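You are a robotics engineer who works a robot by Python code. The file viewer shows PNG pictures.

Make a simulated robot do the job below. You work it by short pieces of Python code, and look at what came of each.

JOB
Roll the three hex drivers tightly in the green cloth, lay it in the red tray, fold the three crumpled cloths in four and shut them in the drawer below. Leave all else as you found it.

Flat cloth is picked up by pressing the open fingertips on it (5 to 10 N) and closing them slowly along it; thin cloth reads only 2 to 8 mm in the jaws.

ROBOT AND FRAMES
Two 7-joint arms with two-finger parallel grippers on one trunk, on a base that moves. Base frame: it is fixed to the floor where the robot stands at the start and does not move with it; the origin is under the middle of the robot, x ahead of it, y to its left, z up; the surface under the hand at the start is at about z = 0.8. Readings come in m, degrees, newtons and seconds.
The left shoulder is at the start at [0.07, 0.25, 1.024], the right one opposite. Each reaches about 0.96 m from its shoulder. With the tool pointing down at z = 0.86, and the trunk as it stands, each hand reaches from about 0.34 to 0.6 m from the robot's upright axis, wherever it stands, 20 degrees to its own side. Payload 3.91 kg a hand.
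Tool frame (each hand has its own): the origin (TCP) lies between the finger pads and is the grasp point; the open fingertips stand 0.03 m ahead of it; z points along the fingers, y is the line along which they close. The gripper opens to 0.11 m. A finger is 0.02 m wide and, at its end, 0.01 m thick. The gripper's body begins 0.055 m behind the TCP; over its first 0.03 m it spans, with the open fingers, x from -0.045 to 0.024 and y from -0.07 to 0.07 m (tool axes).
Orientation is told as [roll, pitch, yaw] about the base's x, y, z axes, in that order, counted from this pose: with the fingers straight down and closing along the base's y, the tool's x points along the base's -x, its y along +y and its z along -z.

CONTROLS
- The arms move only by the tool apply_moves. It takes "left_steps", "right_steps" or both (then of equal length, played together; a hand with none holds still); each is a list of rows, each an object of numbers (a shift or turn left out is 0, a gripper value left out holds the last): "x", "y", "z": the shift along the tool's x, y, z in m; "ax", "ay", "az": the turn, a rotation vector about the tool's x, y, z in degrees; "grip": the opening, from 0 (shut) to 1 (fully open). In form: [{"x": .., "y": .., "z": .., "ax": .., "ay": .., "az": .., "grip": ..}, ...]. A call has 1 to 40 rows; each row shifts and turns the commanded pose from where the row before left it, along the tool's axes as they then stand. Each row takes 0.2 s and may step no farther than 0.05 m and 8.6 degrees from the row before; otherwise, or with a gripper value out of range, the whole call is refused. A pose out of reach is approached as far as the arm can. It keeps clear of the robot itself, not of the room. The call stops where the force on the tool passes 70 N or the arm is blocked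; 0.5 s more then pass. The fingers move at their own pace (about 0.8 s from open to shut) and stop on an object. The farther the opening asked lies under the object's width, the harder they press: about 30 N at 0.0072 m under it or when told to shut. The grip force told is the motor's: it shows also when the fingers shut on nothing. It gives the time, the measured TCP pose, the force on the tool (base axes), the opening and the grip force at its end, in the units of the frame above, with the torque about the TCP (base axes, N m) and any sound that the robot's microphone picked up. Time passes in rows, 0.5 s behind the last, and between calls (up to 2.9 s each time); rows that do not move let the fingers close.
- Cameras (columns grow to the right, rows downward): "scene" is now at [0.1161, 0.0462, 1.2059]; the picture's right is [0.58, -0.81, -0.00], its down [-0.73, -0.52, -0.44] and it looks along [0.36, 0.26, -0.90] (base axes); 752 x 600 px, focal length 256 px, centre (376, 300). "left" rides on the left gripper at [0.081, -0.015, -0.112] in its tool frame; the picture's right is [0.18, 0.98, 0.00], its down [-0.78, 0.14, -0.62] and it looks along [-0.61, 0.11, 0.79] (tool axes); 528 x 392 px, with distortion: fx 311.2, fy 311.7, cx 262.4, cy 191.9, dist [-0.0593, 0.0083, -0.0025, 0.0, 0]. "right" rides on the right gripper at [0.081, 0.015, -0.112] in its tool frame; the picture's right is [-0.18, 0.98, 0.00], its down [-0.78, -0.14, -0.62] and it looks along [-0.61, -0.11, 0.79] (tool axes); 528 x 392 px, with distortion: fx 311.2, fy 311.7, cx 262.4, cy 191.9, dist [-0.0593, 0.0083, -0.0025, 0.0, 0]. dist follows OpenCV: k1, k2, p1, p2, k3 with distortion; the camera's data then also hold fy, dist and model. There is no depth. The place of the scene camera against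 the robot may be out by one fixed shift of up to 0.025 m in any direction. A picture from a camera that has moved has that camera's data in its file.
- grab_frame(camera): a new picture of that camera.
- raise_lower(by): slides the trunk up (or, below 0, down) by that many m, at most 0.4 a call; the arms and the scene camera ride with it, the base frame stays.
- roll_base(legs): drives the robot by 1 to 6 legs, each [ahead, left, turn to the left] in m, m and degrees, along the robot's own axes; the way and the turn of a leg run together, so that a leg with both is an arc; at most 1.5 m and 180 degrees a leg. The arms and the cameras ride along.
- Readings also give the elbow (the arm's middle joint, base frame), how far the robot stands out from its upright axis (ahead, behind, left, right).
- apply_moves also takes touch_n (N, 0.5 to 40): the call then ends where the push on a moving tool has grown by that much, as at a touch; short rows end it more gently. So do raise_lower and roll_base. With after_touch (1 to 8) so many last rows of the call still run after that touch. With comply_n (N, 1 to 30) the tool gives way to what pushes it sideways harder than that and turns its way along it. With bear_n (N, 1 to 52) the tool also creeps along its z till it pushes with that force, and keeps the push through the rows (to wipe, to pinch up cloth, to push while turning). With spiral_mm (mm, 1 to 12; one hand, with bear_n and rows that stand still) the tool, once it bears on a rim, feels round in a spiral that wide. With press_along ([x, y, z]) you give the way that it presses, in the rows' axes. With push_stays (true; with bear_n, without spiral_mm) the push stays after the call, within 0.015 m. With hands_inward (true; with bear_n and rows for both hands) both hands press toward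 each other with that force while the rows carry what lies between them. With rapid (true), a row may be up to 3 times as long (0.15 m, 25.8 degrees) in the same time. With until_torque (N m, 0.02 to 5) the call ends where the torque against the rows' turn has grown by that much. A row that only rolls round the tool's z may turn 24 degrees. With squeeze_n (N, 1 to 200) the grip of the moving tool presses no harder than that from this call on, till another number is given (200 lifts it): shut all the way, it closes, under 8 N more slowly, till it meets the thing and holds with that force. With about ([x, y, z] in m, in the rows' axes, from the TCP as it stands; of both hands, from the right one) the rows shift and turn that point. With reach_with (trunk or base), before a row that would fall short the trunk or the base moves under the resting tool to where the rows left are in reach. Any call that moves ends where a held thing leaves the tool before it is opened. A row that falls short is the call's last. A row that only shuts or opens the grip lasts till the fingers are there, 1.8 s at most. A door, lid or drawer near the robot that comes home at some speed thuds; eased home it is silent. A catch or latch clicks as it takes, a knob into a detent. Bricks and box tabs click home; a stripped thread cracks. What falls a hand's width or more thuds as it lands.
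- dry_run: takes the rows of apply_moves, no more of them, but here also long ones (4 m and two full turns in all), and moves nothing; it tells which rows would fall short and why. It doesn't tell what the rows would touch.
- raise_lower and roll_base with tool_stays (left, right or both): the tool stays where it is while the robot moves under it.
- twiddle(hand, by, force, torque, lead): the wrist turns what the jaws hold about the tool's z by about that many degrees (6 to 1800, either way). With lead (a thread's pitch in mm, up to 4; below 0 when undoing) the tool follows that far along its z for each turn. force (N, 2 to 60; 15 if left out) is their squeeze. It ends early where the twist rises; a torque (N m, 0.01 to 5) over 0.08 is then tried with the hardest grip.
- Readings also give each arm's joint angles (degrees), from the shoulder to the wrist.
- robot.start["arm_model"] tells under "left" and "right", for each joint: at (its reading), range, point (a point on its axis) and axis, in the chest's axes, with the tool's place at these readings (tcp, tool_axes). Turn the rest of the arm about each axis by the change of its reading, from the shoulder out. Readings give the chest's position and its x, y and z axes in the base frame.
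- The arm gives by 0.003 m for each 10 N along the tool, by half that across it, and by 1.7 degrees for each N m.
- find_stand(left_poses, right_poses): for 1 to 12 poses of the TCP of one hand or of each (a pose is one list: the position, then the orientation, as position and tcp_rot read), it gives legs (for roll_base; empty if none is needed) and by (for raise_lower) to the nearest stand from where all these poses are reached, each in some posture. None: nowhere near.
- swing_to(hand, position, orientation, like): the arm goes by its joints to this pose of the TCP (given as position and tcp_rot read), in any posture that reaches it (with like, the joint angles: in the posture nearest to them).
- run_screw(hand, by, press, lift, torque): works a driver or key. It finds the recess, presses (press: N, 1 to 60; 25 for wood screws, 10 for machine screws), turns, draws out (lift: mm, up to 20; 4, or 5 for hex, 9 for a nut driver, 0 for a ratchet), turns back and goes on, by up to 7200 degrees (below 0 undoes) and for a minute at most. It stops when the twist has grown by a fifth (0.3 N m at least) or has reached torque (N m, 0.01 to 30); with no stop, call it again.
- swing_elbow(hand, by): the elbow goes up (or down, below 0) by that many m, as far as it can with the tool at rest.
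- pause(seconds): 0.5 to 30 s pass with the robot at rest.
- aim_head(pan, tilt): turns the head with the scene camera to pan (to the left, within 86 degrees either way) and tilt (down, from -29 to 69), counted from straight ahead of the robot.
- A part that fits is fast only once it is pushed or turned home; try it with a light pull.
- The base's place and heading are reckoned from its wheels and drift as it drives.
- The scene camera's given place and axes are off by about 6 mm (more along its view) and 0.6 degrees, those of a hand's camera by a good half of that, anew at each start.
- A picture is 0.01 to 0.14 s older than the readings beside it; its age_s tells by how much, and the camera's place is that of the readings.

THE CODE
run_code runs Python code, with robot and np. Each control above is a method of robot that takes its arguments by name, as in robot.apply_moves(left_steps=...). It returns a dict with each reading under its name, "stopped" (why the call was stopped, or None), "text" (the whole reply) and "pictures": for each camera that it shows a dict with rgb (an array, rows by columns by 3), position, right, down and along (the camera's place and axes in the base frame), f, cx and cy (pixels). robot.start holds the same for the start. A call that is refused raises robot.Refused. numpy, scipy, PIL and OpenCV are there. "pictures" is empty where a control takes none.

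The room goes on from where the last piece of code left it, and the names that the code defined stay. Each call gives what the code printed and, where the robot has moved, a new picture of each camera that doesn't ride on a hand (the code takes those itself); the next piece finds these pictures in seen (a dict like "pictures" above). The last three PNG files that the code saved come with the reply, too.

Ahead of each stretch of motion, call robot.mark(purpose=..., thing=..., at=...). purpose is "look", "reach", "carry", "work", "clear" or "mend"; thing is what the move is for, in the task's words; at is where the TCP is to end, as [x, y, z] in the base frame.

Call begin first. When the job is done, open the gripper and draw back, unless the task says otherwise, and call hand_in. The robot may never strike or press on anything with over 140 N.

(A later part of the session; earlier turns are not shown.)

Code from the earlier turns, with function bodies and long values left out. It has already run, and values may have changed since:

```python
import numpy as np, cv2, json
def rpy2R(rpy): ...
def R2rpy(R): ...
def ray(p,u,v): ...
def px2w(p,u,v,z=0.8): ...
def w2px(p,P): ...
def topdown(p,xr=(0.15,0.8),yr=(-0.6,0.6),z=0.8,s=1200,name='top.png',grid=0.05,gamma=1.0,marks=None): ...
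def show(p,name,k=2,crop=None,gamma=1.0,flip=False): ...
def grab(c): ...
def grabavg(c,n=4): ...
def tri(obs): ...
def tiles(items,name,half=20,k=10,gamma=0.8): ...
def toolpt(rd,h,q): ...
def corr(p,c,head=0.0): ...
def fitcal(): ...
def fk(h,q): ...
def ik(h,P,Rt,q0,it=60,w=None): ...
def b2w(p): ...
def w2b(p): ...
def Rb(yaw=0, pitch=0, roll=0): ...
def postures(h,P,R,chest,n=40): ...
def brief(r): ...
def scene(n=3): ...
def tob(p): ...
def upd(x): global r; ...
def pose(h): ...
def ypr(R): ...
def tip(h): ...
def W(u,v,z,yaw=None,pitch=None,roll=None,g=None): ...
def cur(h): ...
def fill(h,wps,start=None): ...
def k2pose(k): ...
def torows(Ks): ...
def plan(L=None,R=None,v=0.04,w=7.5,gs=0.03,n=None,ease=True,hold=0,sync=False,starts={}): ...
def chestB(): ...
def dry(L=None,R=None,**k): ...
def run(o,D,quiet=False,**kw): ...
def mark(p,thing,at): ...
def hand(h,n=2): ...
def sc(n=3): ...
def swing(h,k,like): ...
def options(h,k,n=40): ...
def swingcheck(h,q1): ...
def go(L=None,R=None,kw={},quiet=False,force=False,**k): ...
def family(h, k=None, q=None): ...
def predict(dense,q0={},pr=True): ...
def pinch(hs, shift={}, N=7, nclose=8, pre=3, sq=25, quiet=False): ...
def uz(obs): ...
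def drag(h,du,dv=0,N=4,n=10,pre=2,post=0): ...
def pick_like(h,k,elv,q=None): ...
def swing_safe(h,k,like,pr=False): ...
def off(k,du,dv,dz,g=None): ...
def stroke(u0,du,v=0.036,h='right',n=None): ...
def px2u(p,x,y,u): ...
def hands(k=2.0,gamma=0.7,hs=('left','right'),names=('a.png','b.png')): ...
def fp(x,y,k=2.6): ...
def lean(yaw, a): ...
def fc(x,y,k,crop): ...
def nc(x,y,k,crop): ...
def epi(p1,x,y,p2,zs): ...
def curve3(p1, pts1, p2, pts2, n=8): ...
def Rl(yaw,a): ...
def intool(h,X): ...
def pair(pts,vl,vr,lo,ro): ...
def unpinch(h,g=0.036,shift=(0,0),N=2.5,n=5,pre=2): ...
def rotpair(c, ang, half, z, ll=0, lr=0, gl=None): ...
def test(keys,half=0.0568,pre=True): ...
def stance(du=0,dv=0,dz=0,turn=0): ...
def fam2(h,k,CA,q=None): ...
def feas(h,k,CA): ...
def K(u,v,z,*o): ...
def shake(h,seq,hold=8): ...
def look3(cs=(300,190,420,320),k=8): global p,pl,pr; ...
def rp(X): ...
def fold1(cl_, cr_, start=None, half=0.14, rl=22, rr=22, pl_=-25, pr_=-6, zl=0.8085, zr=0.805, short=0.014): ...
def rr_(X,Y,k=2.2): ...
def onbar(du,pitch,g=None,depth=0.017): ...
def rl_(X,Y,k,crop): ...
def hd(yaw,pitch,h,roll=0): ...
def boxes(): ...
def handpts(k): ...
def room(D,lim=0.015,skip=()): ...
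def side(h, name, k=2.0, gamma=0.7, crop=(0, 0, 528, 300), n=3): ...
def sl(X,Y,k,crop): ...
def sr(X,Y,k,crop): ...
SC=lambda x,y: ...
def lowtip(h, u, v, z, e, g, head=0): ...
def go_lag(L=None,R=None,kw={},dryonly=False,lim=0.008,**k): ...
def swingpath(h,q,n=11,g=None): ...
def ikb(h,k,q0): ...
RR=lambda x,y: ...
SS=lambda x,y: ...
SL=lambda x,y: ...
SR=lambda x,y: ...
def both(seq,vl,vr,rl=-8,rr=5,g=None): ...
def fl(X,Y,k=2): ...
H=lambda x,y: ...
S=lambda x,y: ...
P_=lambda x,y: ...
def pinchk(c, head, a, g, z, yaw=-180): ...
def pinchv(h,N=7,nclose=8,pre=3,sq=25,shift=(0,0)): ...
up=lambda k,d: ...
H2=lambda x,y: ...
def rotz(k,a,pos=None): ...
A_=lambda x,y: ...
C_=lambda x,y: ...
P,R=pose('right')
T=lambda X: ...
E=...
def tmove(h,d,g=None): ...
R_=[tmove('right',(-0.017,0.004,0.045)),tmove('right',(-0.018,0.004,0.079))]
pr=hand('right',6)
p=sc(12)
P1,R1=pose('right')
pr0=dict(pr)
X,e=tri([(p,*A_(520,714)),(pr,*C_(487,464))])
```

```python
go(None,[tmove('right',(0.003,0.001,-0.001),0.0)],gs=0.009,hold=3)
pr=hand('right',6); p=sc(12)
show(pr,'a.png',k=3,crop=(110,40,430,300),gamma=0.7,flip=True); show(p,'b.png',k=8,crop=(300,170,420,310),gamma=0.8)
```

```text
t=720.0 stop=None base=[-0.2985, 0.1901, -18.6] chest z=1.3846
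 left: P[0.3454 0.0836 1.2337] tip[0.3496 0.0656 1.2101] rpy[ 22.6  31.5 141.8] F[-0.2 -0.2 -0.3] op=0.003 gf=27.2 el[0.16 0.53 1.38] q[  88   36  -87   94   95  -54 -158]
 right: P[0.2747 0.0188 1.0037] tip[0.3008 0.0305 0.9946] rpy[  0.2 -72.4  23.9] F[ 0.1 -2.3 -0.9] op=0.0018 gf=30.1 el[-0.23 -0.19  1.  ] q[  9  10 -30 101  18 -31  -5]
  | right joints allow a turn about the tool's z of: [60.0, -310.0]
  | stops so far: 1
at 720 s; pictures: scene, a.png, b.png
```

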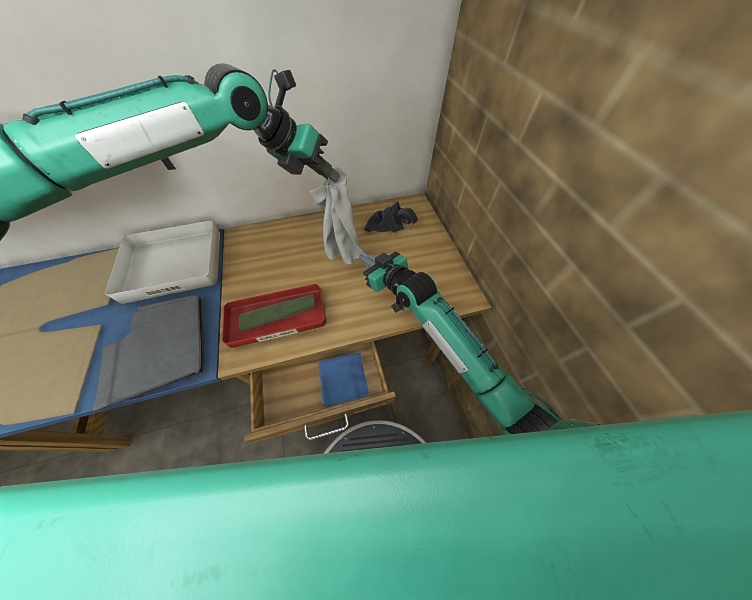

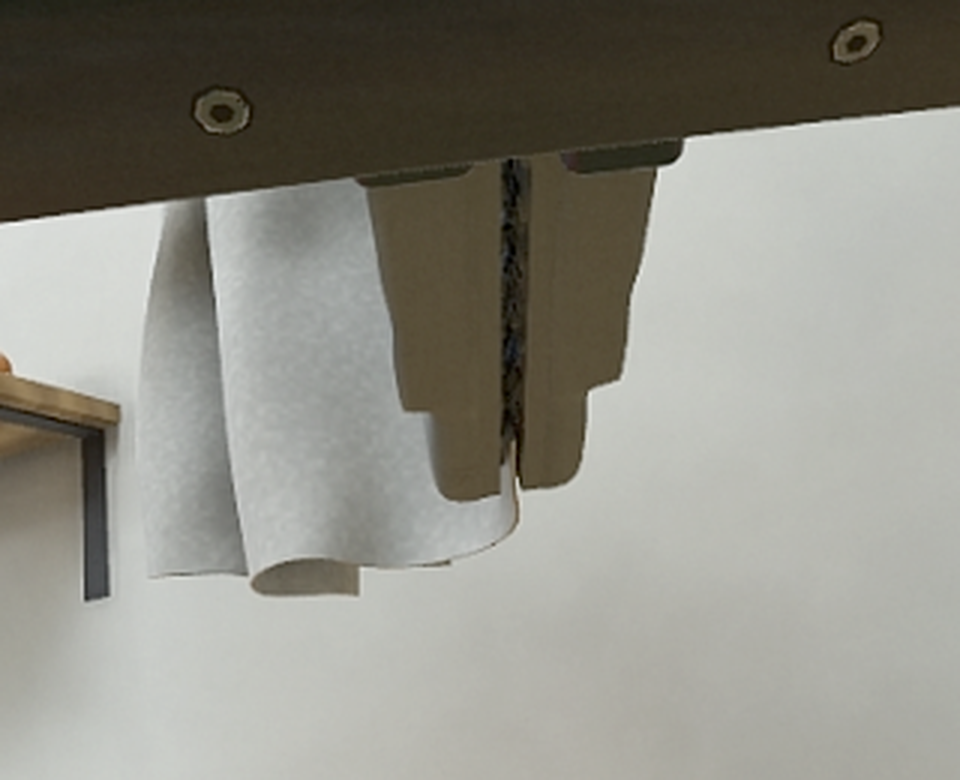

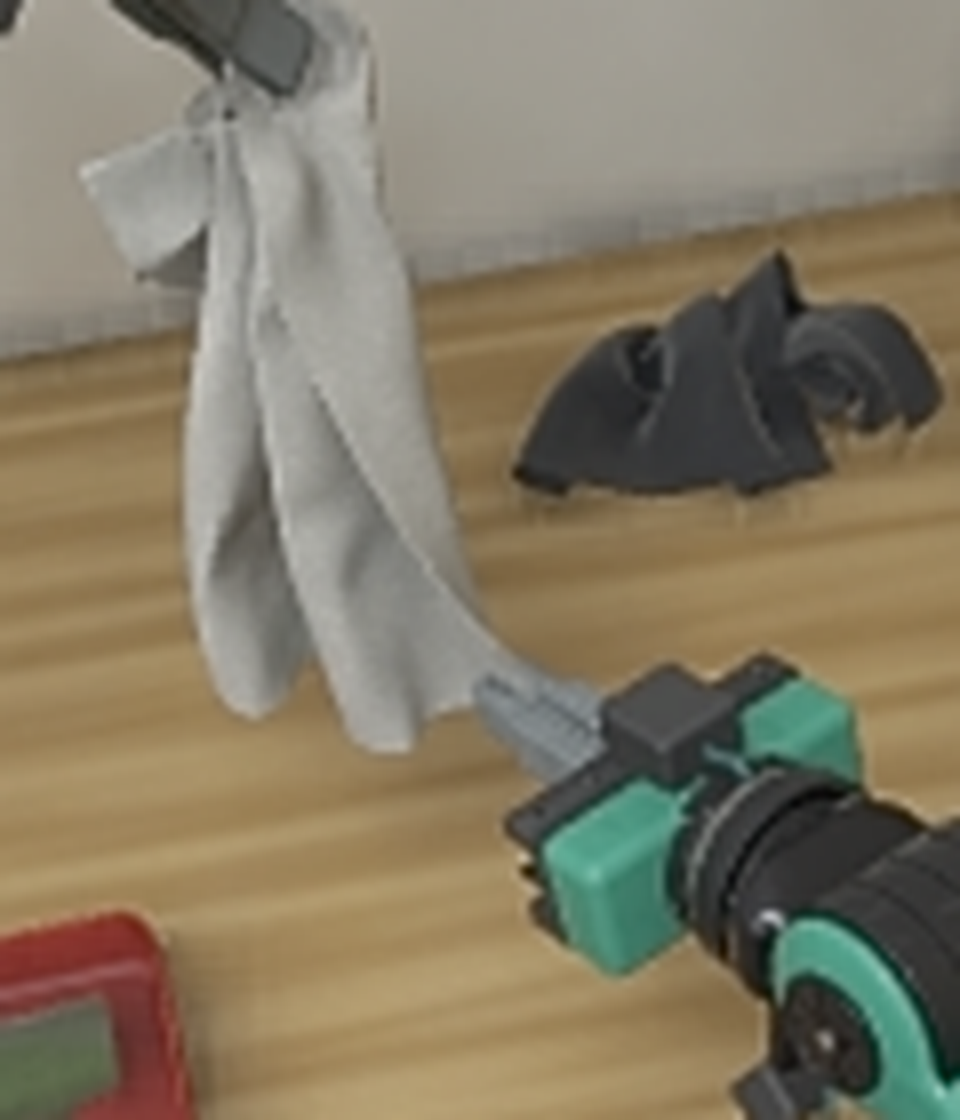

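```python
L=[W(0.385,0.085,1.17,-185,-32,-15),W(0.40,0.105,1.10,-140,-22,-28),W(0.37,0.12,1.04,-100,-20,-45),W(0.33,0.115,1.01,*hd(0,-62,-72))]
R=[W(0.255,0.03,1.04,20,-65,12),W(0.225,0.03,1.11,25,-55,6),W(0.25,0.035,1.18,35,-46,3),W(0.295,0.045,1.215,45,-40,0)]
print(cur('left').round(2),cur('right').round(2),np.round(L[-1][:6],2))
o,D=dry(L,R,v=0.025,w=6,sync=True); room(D,0.04)
print(np.linalg.norm(D['left'][:,:3]-D['right'][:,:3],axis=1).round(3))
```

```text
[   0.35    0.07    1.21 -221.25  -10.19  -36.89    0.  ] [  0.3    0.03   0.99   7.64 -70.84  22.92   0.  ] [  0.33   0.12   1.01 -55.31 -30.16 -57.11]
33 rows: every row is in reach
 model left err 0.0002 elbow v 0.5 0.6 zmin 1.2 j6 63 end [0.07 0.6  1.2 ] [ 50.  45. -75.  94.  97. -20. -41.]
 model right err 0.0002 elbow v -0.19 -0.08 zmin 0.99 j6 110 end [-0.03 -0.08  1.09] [  38.  -10.  -30.  109.   -4. -110.  -25.]
  shelf distance 0.292
  left {}
  right {}
  hands apart 0.131 21
[0.224 0.222 0.219 0.215 0.21  0.206 0.202 0.198 0.195 0.191 0.188 0.186
 0.184 0.184 0.185 0.187 0.189 0.191 0.192 0.192 0.193 0.195 0.197 0.2
 0.203 0.205 0.207 0.21  0.213 0.215 0.217 0.219 0.219 0.219]
at 720 s; pictures: scene
```

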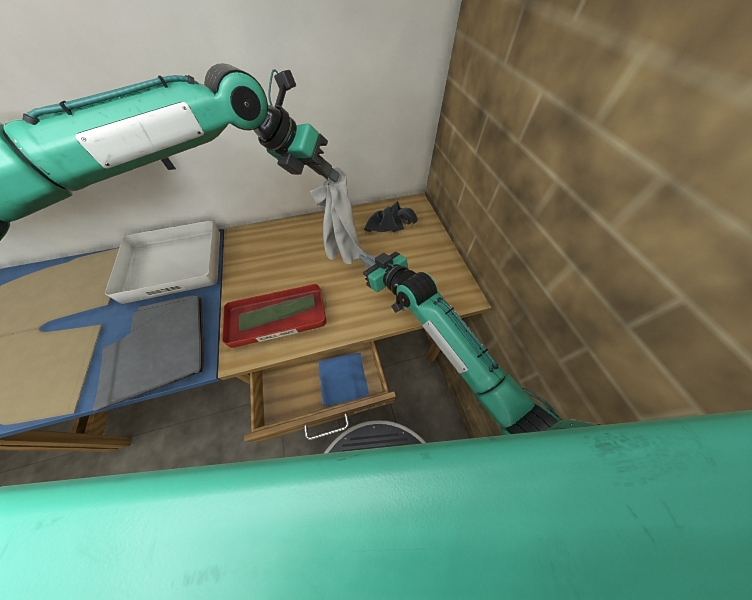

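```python
L=[W(0.385,0.085,1.18,-185,-32,-15),W(0.40,0.10,1.115,-140,-22,-28),W(0.37,0.11,1.06,-100,-20,-45),W(0.33,0.105,1.025,*hd(0,-62,-72))]
R=[W(0.255,0.03,1.05,20,-65,12),W(0.225,0.03,1.125,25,-58,6),W(0.25,0.035,1.195,35,-52,3),W(0.295,0.04,1.235,45,-48,0)]
o,D=dry(L,R,v=0.025,w=7,sync=True); print(np.linalg.norm(D['left'][:,:3]-D['right'][:,:3],axis=1).max())
mark('mend','white cloth: free the second layer',[0.32,0.13,1.04])
go(L,R,v=0.025,w=7,sync=True,hold=1)
pl=hand('left',4); pr=hand('right',4); p=sc(8)
show(pl,'a.png',k=2,gamma=0.8,flip=True); show(p,'b.png',k=6,crop=(270,130,430,310),gamma=0.8); show(pr,'c.png',k=2,gamma=0.8,flip=True)
```

```text
29 rows: every row is in reach
 model left err 0.0002 elbow v 0.5 0.59 zmin 1.21 j6 63 end [0.07 0.59 1.21] [ 52.  44. -76.  95.  93. -21. -35.]
 model right err 0.0002 elbow v -0.19 -0.09 zmin 0.99 j6 105 end [-0.04 -0.09  1.08] [  37.   -9.  -31.  113.   -6. -105.  -24.]
  shelf distance 0.297
0.2236962531081601
t=726.2 stop=None base=[-0.2985, 0.1901, -18.6] chest z=1.3854
 left: P[0.3225 0.1311 1.0403] tip[0.3306 0.1058 1.0264] rpy[ -0.1 -62.3 -72.2] F[-1.4 -1.   4.4] op=0.0027 gf=25.9 el[0.07 0.6  1.2 ] q[ 51  44 -74  96  93 -21 -35]
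 right: P[0.2738 0.0415 1.2545] tip[0.296  0.0414 1.2343] rpy[-38.  -31.4  56.2] F[ 1.6 -0.2 -4.9] op=0.0018 gf=30.0 el[-0.04 -0.09  1.08] q[  37   -9  -31  114   -7 -105  -25]
  | left joints allow a turn about the tool's z of: [130.0, -260.0]
  | right joints allow a turn about the tool's z of: [10.0, -260.0]
  | stops so far: 1
at 728 s; pictures: scene, a.png, b.png, c.png
```

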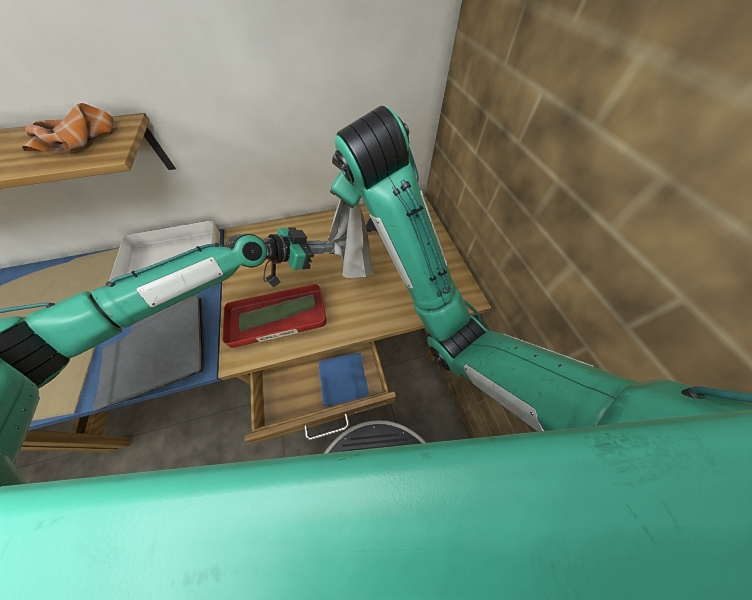

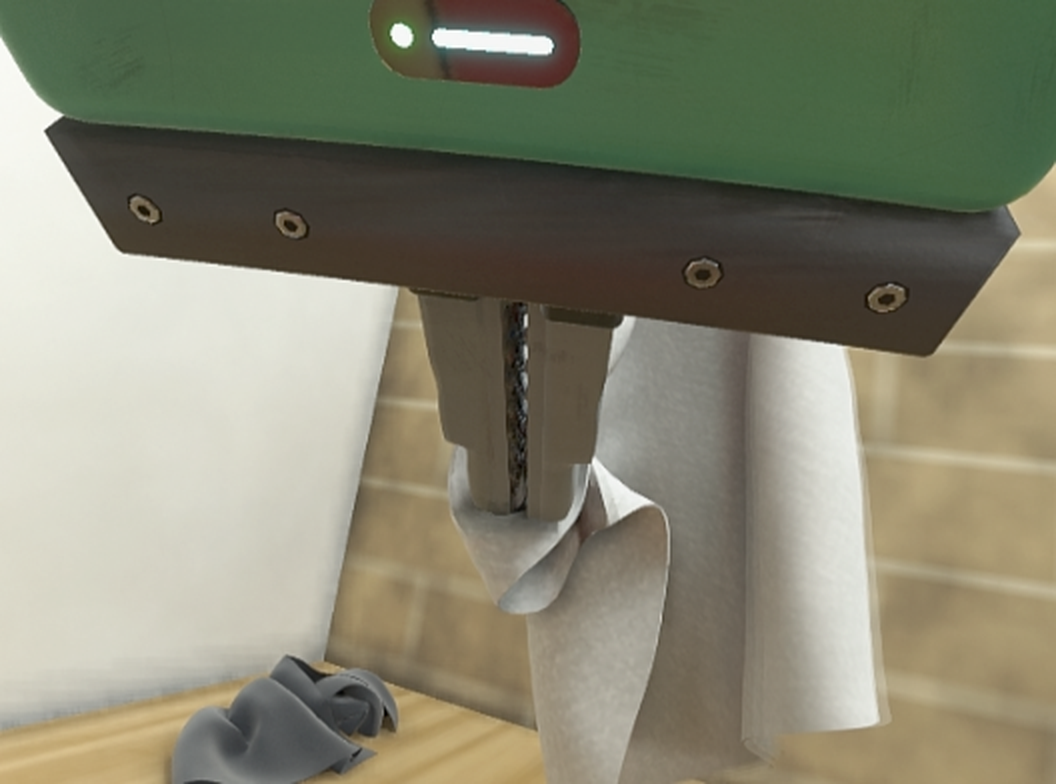

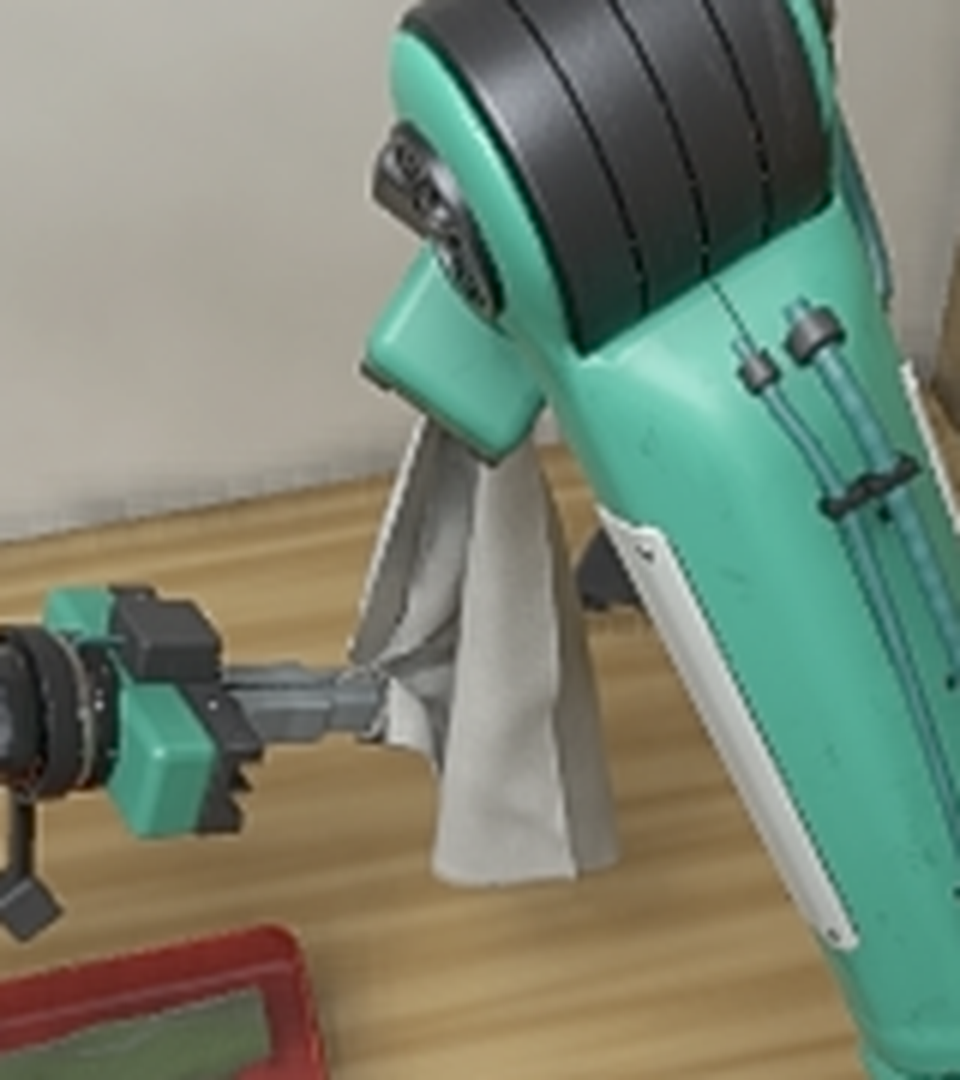

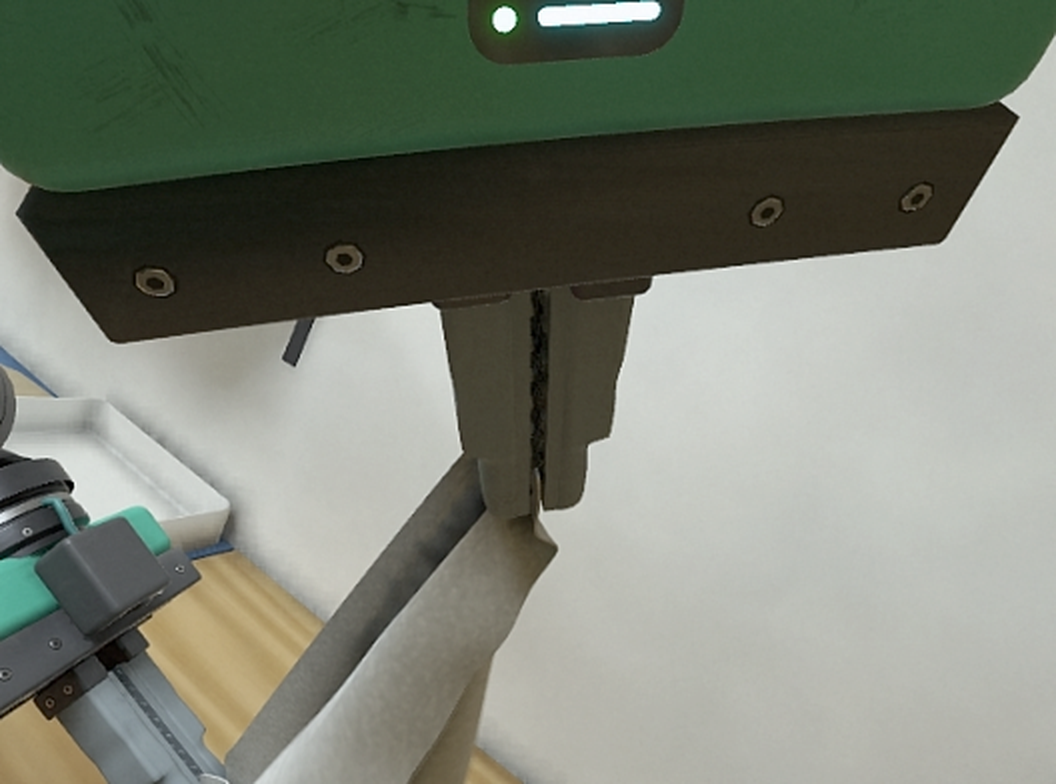

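```python
k1=tmove('left',(0,0,0.0),0.02); k2=tmove('left',(0.012,0,-0.025),0.032); k3=tmove('left',(0.04,0,-0.045),0.036)
go([k1,k2,k3],v=0.015,gs=0.01,hold=4)
pl=hand('left',4); pr=hand('right',4); p=sc(8)
show(pl,'a.png',k=2,gamma=0.8,flip=True); show(p,'b.png',k=6,crop=(270,150,430,330),gamma=0.8); show(pr,'c.png',k=2,gamma=0.8,flip=True)
```

```text
t=732.1 stop=None base=[-0.2985, 0.1901, -18.6] chest z=1.3854
 left: P[0.3042 0.1866 1.0249] tip[0.3123 0.1614 1.0107] rpy[  0.1 -61.7 -72.3] F[-0.7 -0.   0.1] op=0.0354 gf=0.1 el[0.04 0.64 1.2 ] q[ 46  51 -71  99 100 -22 -45]
 right: P[0.2731 0.0414 1.2555] tip[0.2954 0.0414 1.2354] rpy[-38.1 -31.6  56.2] F[ 0.6 -1.2 -0.8] op=0.0018 gf=30.1 el[-0.04 -0.09  1.08] q[  37   -9  -31  114   -7 -105  -25]
  | left joints allow a turn about the tool's z of: [120.0, -260.0]
  | stops so far: 1
at 734 s; pictures: scene, a.png, b.png, c.png
```

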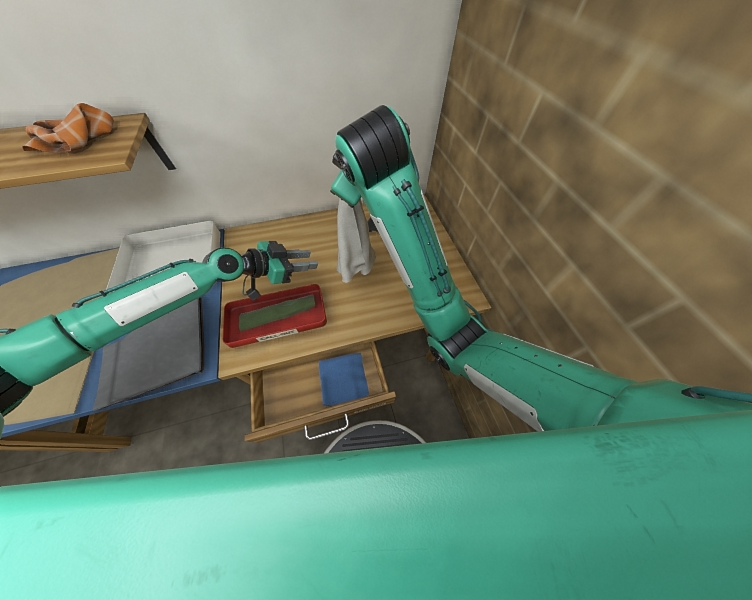

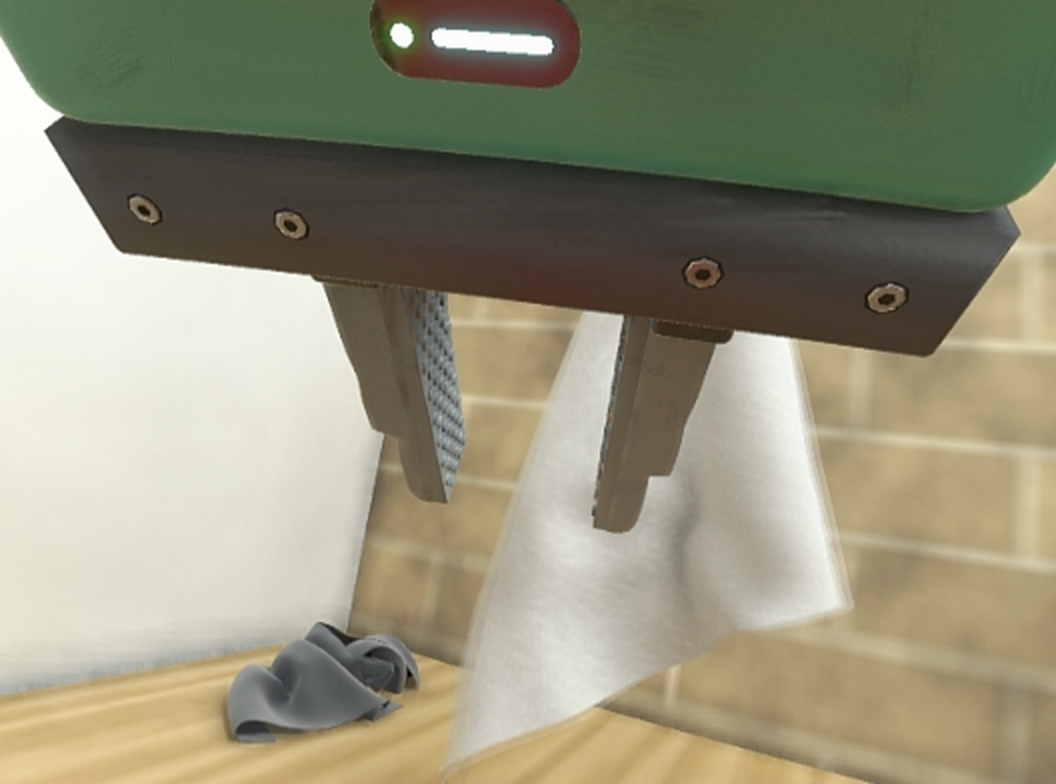

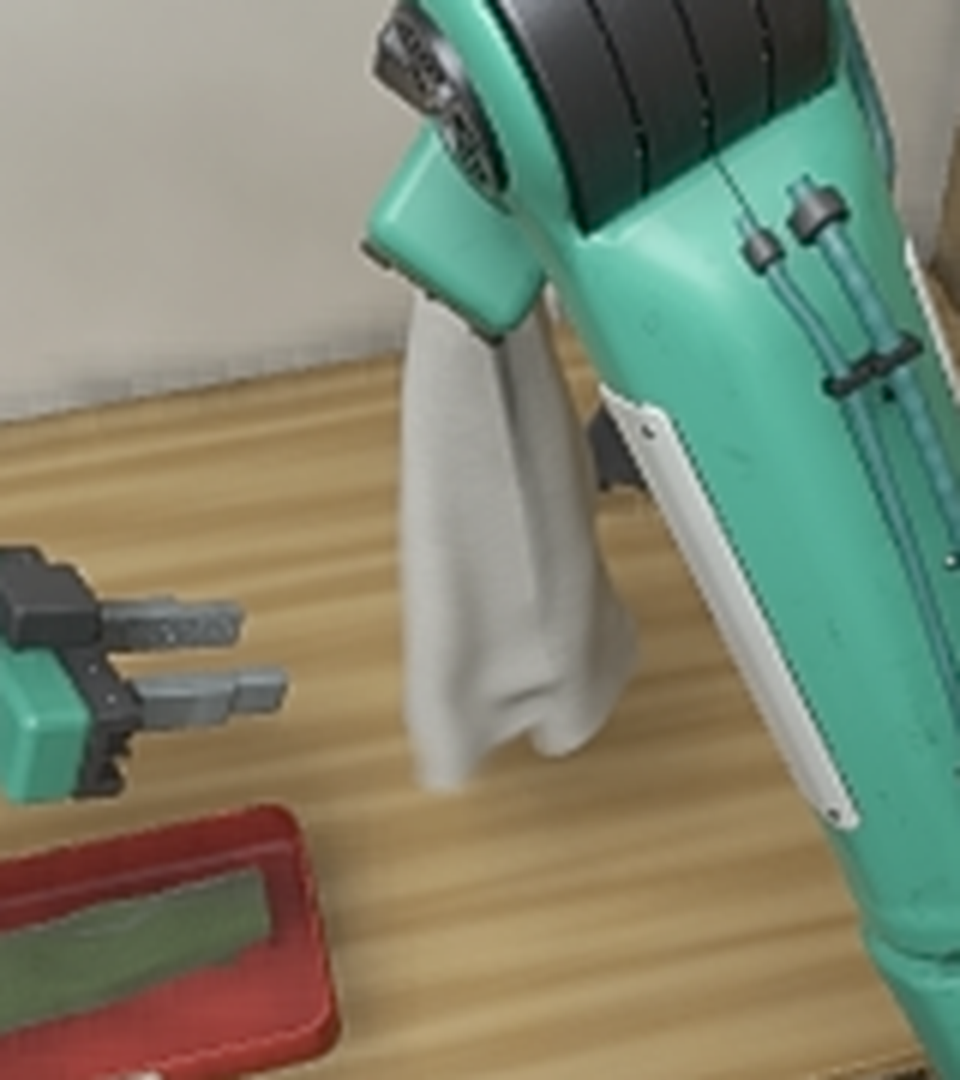

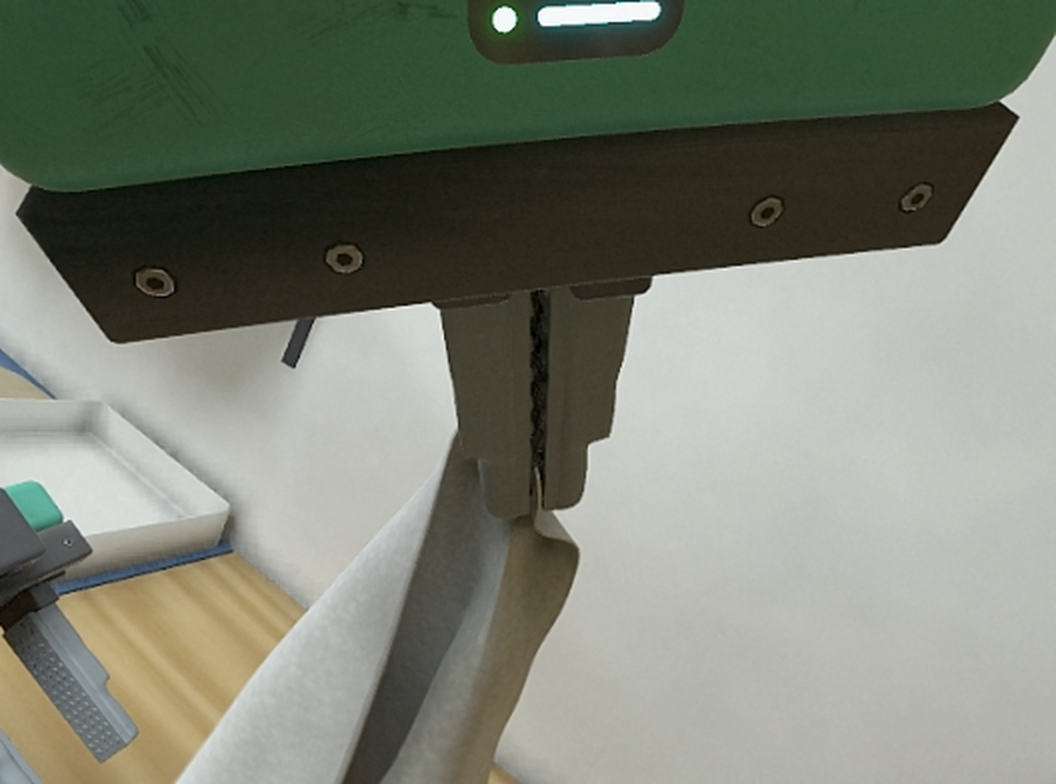

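```python
pl=hand('left',4); pr=hand('right',4); p=sc(12)
show(pl,'a.png',k=3,crop=(80,0,340,250),gamma=1.2,flip=True); show(p,'b.png',k=10,crop=(315,190,405,295),gamma=0.9)
```

```text
at 735 s; pictures: a.png, b.png
```

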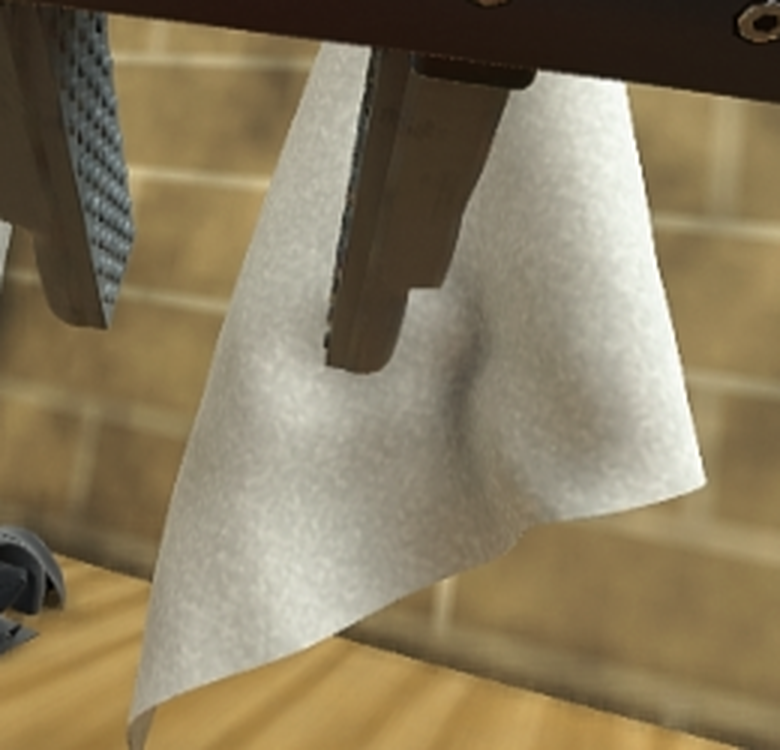

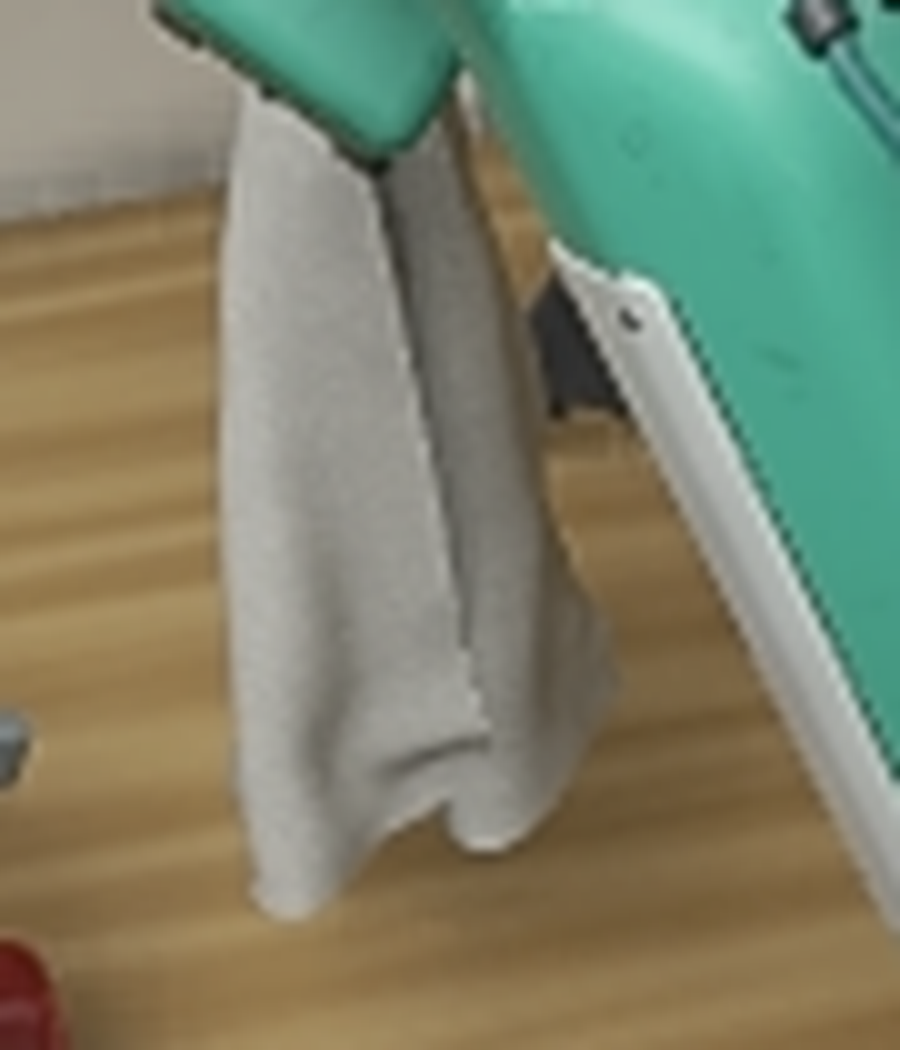

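```python
A_=lambda x,y:(315+x/10-0.45,190+y/10-0.45); C_=lambda x,y:(340-x/3-0.33,250-y/3-0.33)
X,e=tri([(p,*A_(492,735)),(pl,*C_(706,484))]); print('C1',X.round(4),e,np.linalg.norm(X-tip('right')))
print(curve3(pl,[C_(706,484),C_(675,340),C_(650,210),C_(627,85)],p,[A_(492,735),A_(465,650),A_(440,500),A_(410,350),A_(378,180)],5).round(3))
print(curve3(pl,[C_(706,484),C_(630,511),C_(530,527),C_(505,555),C_(400,600),C_(330,638),C_(230,678),C_(150,708)],p,[A_(492,735),A_(440,742),A_(400,760),A_(370,775),A_(350,850),A_(330,900),A_(290,920)],8).round(3))
print(tri([(p,*A_(290,918)),(pl,*C_(135,730))]))
```

```text
C1 [0.242  0.0347 1.    ] [array([0.9, 8.2]), array([21.4, 22.4])] 0.24146135907034413
[[ 0.242  0.035  1.    18.953]
 [ 0.241  0.035  1.017 10.14 ]
 [ 0.24   0.036  1.036  0.614]
 [ 0.246  0.04   1.062  0.124]
 [ 0.253  0.042  1.09   0.018]]
[[0.23  0.096 0.991 0.274]
 [0.245 0.082 0.98  0.074]
 [0.263 0.074 0.972 0.027]
 [0.278 0.071 0.958 0.046]
 [0.297 0.066 0.944 0.078]
 [0.317 0.061 0.928 0.01 ]
 [0.343 0.046 0.909 0.004]
 [0.372 0.027 0.883 2.292]]
(array([0.32935164, 0.09283874, 0.89512217]), [array([-2.3, -6.7]), array([-20.9, -26.5])])
at 735 s; pictures: none, as the robot has not moved
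```

```python
o_=np.array(p['position']); tr=tip('right')
for nm,px in (('C1',(492,735)),('fold2',(490,852)),('K2',(620,690)),('low',(290,918))):
    d=ray(p,*A_(*px)); d/=np.linalg.norm(d)
    print(nm)
    for z in (1.0,0.98,0.96,0.94,0.90,0.87):
        X=o_+d*(z-o_[2])/d[2]; q=w2px(pl,X); print('  ',X.round(3),round(np.linalg.norm(X-tr),3),((340-q[0]-0.33)*3).round(),((250-q[1]-0.33)*3).round())
show(pr,'c.png',k=2,gamma=0.7,flip=True)
```

```text
C1
   [0.27 0.03 1.  ] 0.237 535.0 399.0
   [0.287 0.026 0.98 ] 0.256 470.0 459.0
   [0.303 0.023 0.96 ] 0.276 408.0 515.0
   [0.32  0.019 0.94 ] 0.297 349.0 569.0
   [0.352 0.012 0.9  ] 0.341 240.0 668.0
   [0.377 0.007 0.87 ] 0.376 164.0 735.0
fold2
   [0.231 0.04  1.   ] 0.244 686.0 425.0
   [0.246 0.037 0.98 ] 0.26 618.0 491.0
   [0.261 0.034 0.96 ] 0.278 552.0 554.0
   [0.276 0.031 0.94 ] 0.296 488.0 614.0
   [0.306 0.025 0.9  ] 0.336 369.0 725.0
   [0.328 0.02  0.87 ] 0.367 287.0 801.0
K2
   [ 0.276 -0.009  1.   ] 0.241 526.0 394.0
   [ 0.293 -0.014  0.98 ] 0.261 469.0 447.0
   [ 0.31  -0.019  0.96 ] 0.282 415.0 496.0
   [ 0.326 -0.024  0.94 ] 0.304 364.0 543.0
   [ 0.359 -0.033  0.9  ] 0.35 268.0 629.0
   [ 0.384 -0.041  0.87 ] 0.385 202.0 688.0
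low
   [0.224 0.097 1.   ] 0.252 741.0 441.0
   [0.239 0.096 0.98 ] 0.267 653.0 527.0
   [0.254 0.095 0.96 ] 0.284 568.0 609.0
   [0.269 0.094 0.94 ] 0.301 486.0 687.0
   [0.298 0.091 0.9  ] 0.339 330.0 832.0
   [0.32 0.09 0.87] 0.369 222.0 931.0
at 735 s; pictures: c.png
```

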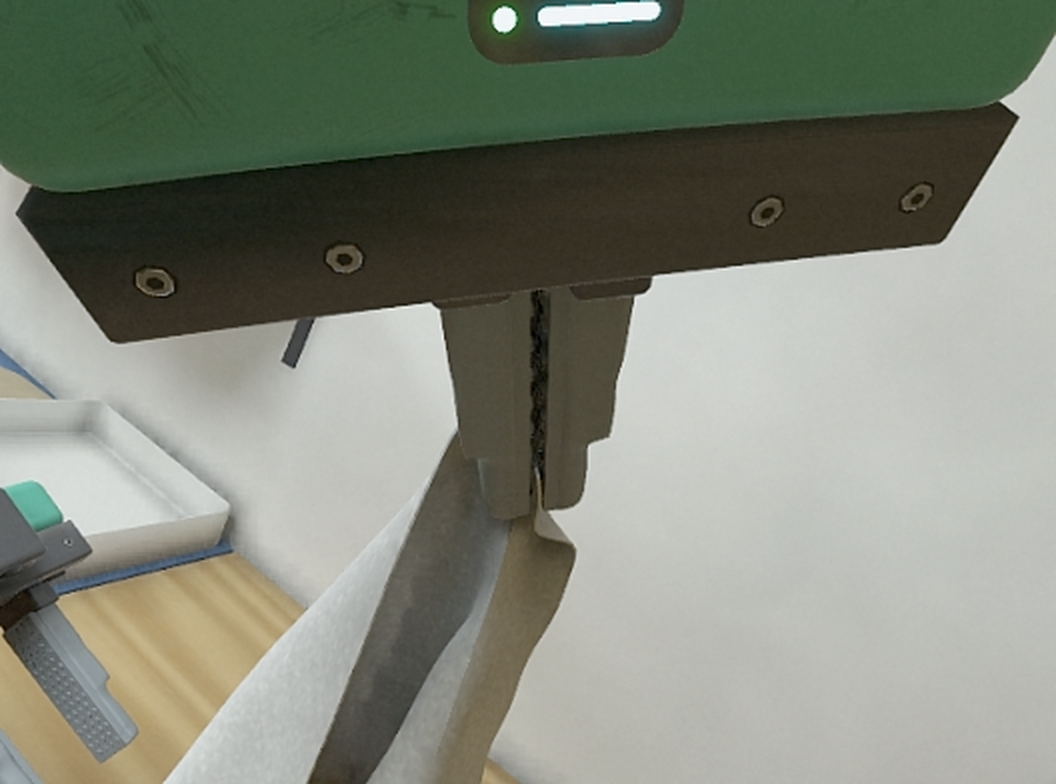

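```python
for hdg in (-10,-25):
    R=[W(0.305,0.02,1.235,100,-50,0),W(0.32,0.0,1.235,*hd(180,-50,hdg))]
    print(np.round(R[-1][:6],2)); o,D=dry(None,R,v=0.03,w=7.5)
```

```text
[  0.32   0.     1.24 173.53 -49.57  -7.64]
19 rows: every row is in reach
 model right err 0.0001 elbow v -0.29 -0.09 zmin 1.08 j6 105 end [ 0.03 -0.29  1.23] [  65.   19.  -63.  110.   22.  -99. -114.]
 GUARD ['right elbow at wall']
[  0.32   0.     1.24 163.31 -47.21 -18.89]
18 rows: every row is in reach
 model right err 0.0002 elbow v -0.25 -0.09 zmin 1.08 j6 110 end [ 0.05 -0.25  1.23] [  66.   13.  -65.  105.   17. -110. -104.]
at 735 s; pictures: scene
```

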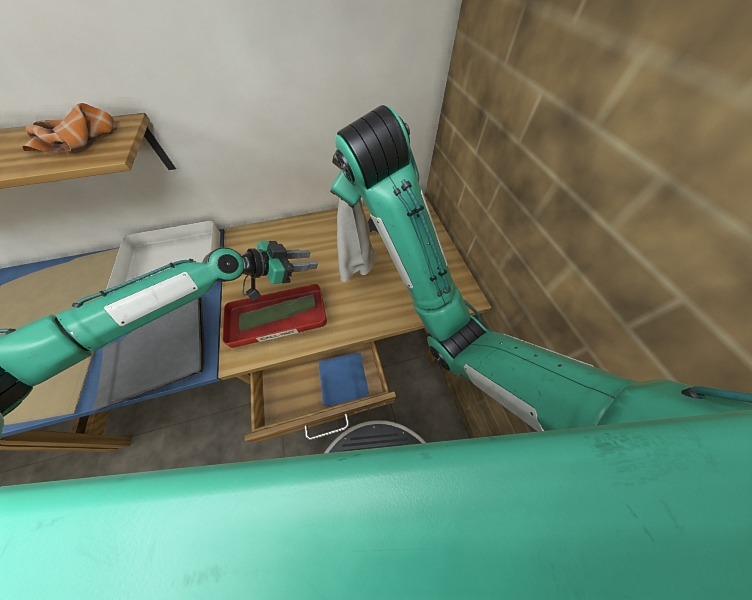

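```python
R=[W(0.31,0.04,1.235,100,-50,-6),W(0.33,0.04,1.235,*hd(180,-54,-24))]
o,D=dry(None,R,v=0.03,w=7.5)
mark('work','white cloth: let it hang evenly',[0.31,0.05,1.25])
go(None,R,v=0.03,w=7.5,hold=6)
pl=hand('left',2); pr=hand('right',2); p=sc(4)
show(pl,'a.png',k=2,gamma=1.0,flip=True); show(p,'b.png',k=6,crop=(270,150,430,330),gamma=0.8); show(pr,'c.png',k=2,gamma=0.8)
```

```text
18 rows: every row is in reach
 model right err 0.0001 elbow v -0.22 -0.09 zmin 1.08 j6 109 end [ 0.06 -0.22  1.24] [  67.    8.  -69.  101.   13. -109. -102.]
t=740.1 stop=None base=[-0.2985, 0.1901, -18.6] chest z=1.3854
 left: P[0.3043 0.1866 1.0249] tip[0.3124 0.1615 1.0107] rpy[  0.1 -61.7 -72.3] F[-0.4  0.   0. ] op=0.0354 gf=0.1 el[0.03 0.64 1.2 ] q[ 46  51 -71  99 100 -22 -45]
 right: P[0.3078 0.0493 1.2522] tip[0.33   0.0395 1.2346] rpy[  0.   54.1 156.2] F[ 0.7 -1.3 -0.6] op=0.0018 gf=30.3 el[ 0.06 -0.22  1.24] q[  68    9  -69  102   13 -109 -102]
  | right joints allow a turn about the tool's z of: [150.0, -120.0]
  | stops so far: 1
at 741 s; pictures: scene, a.png, b.png, c.png
```

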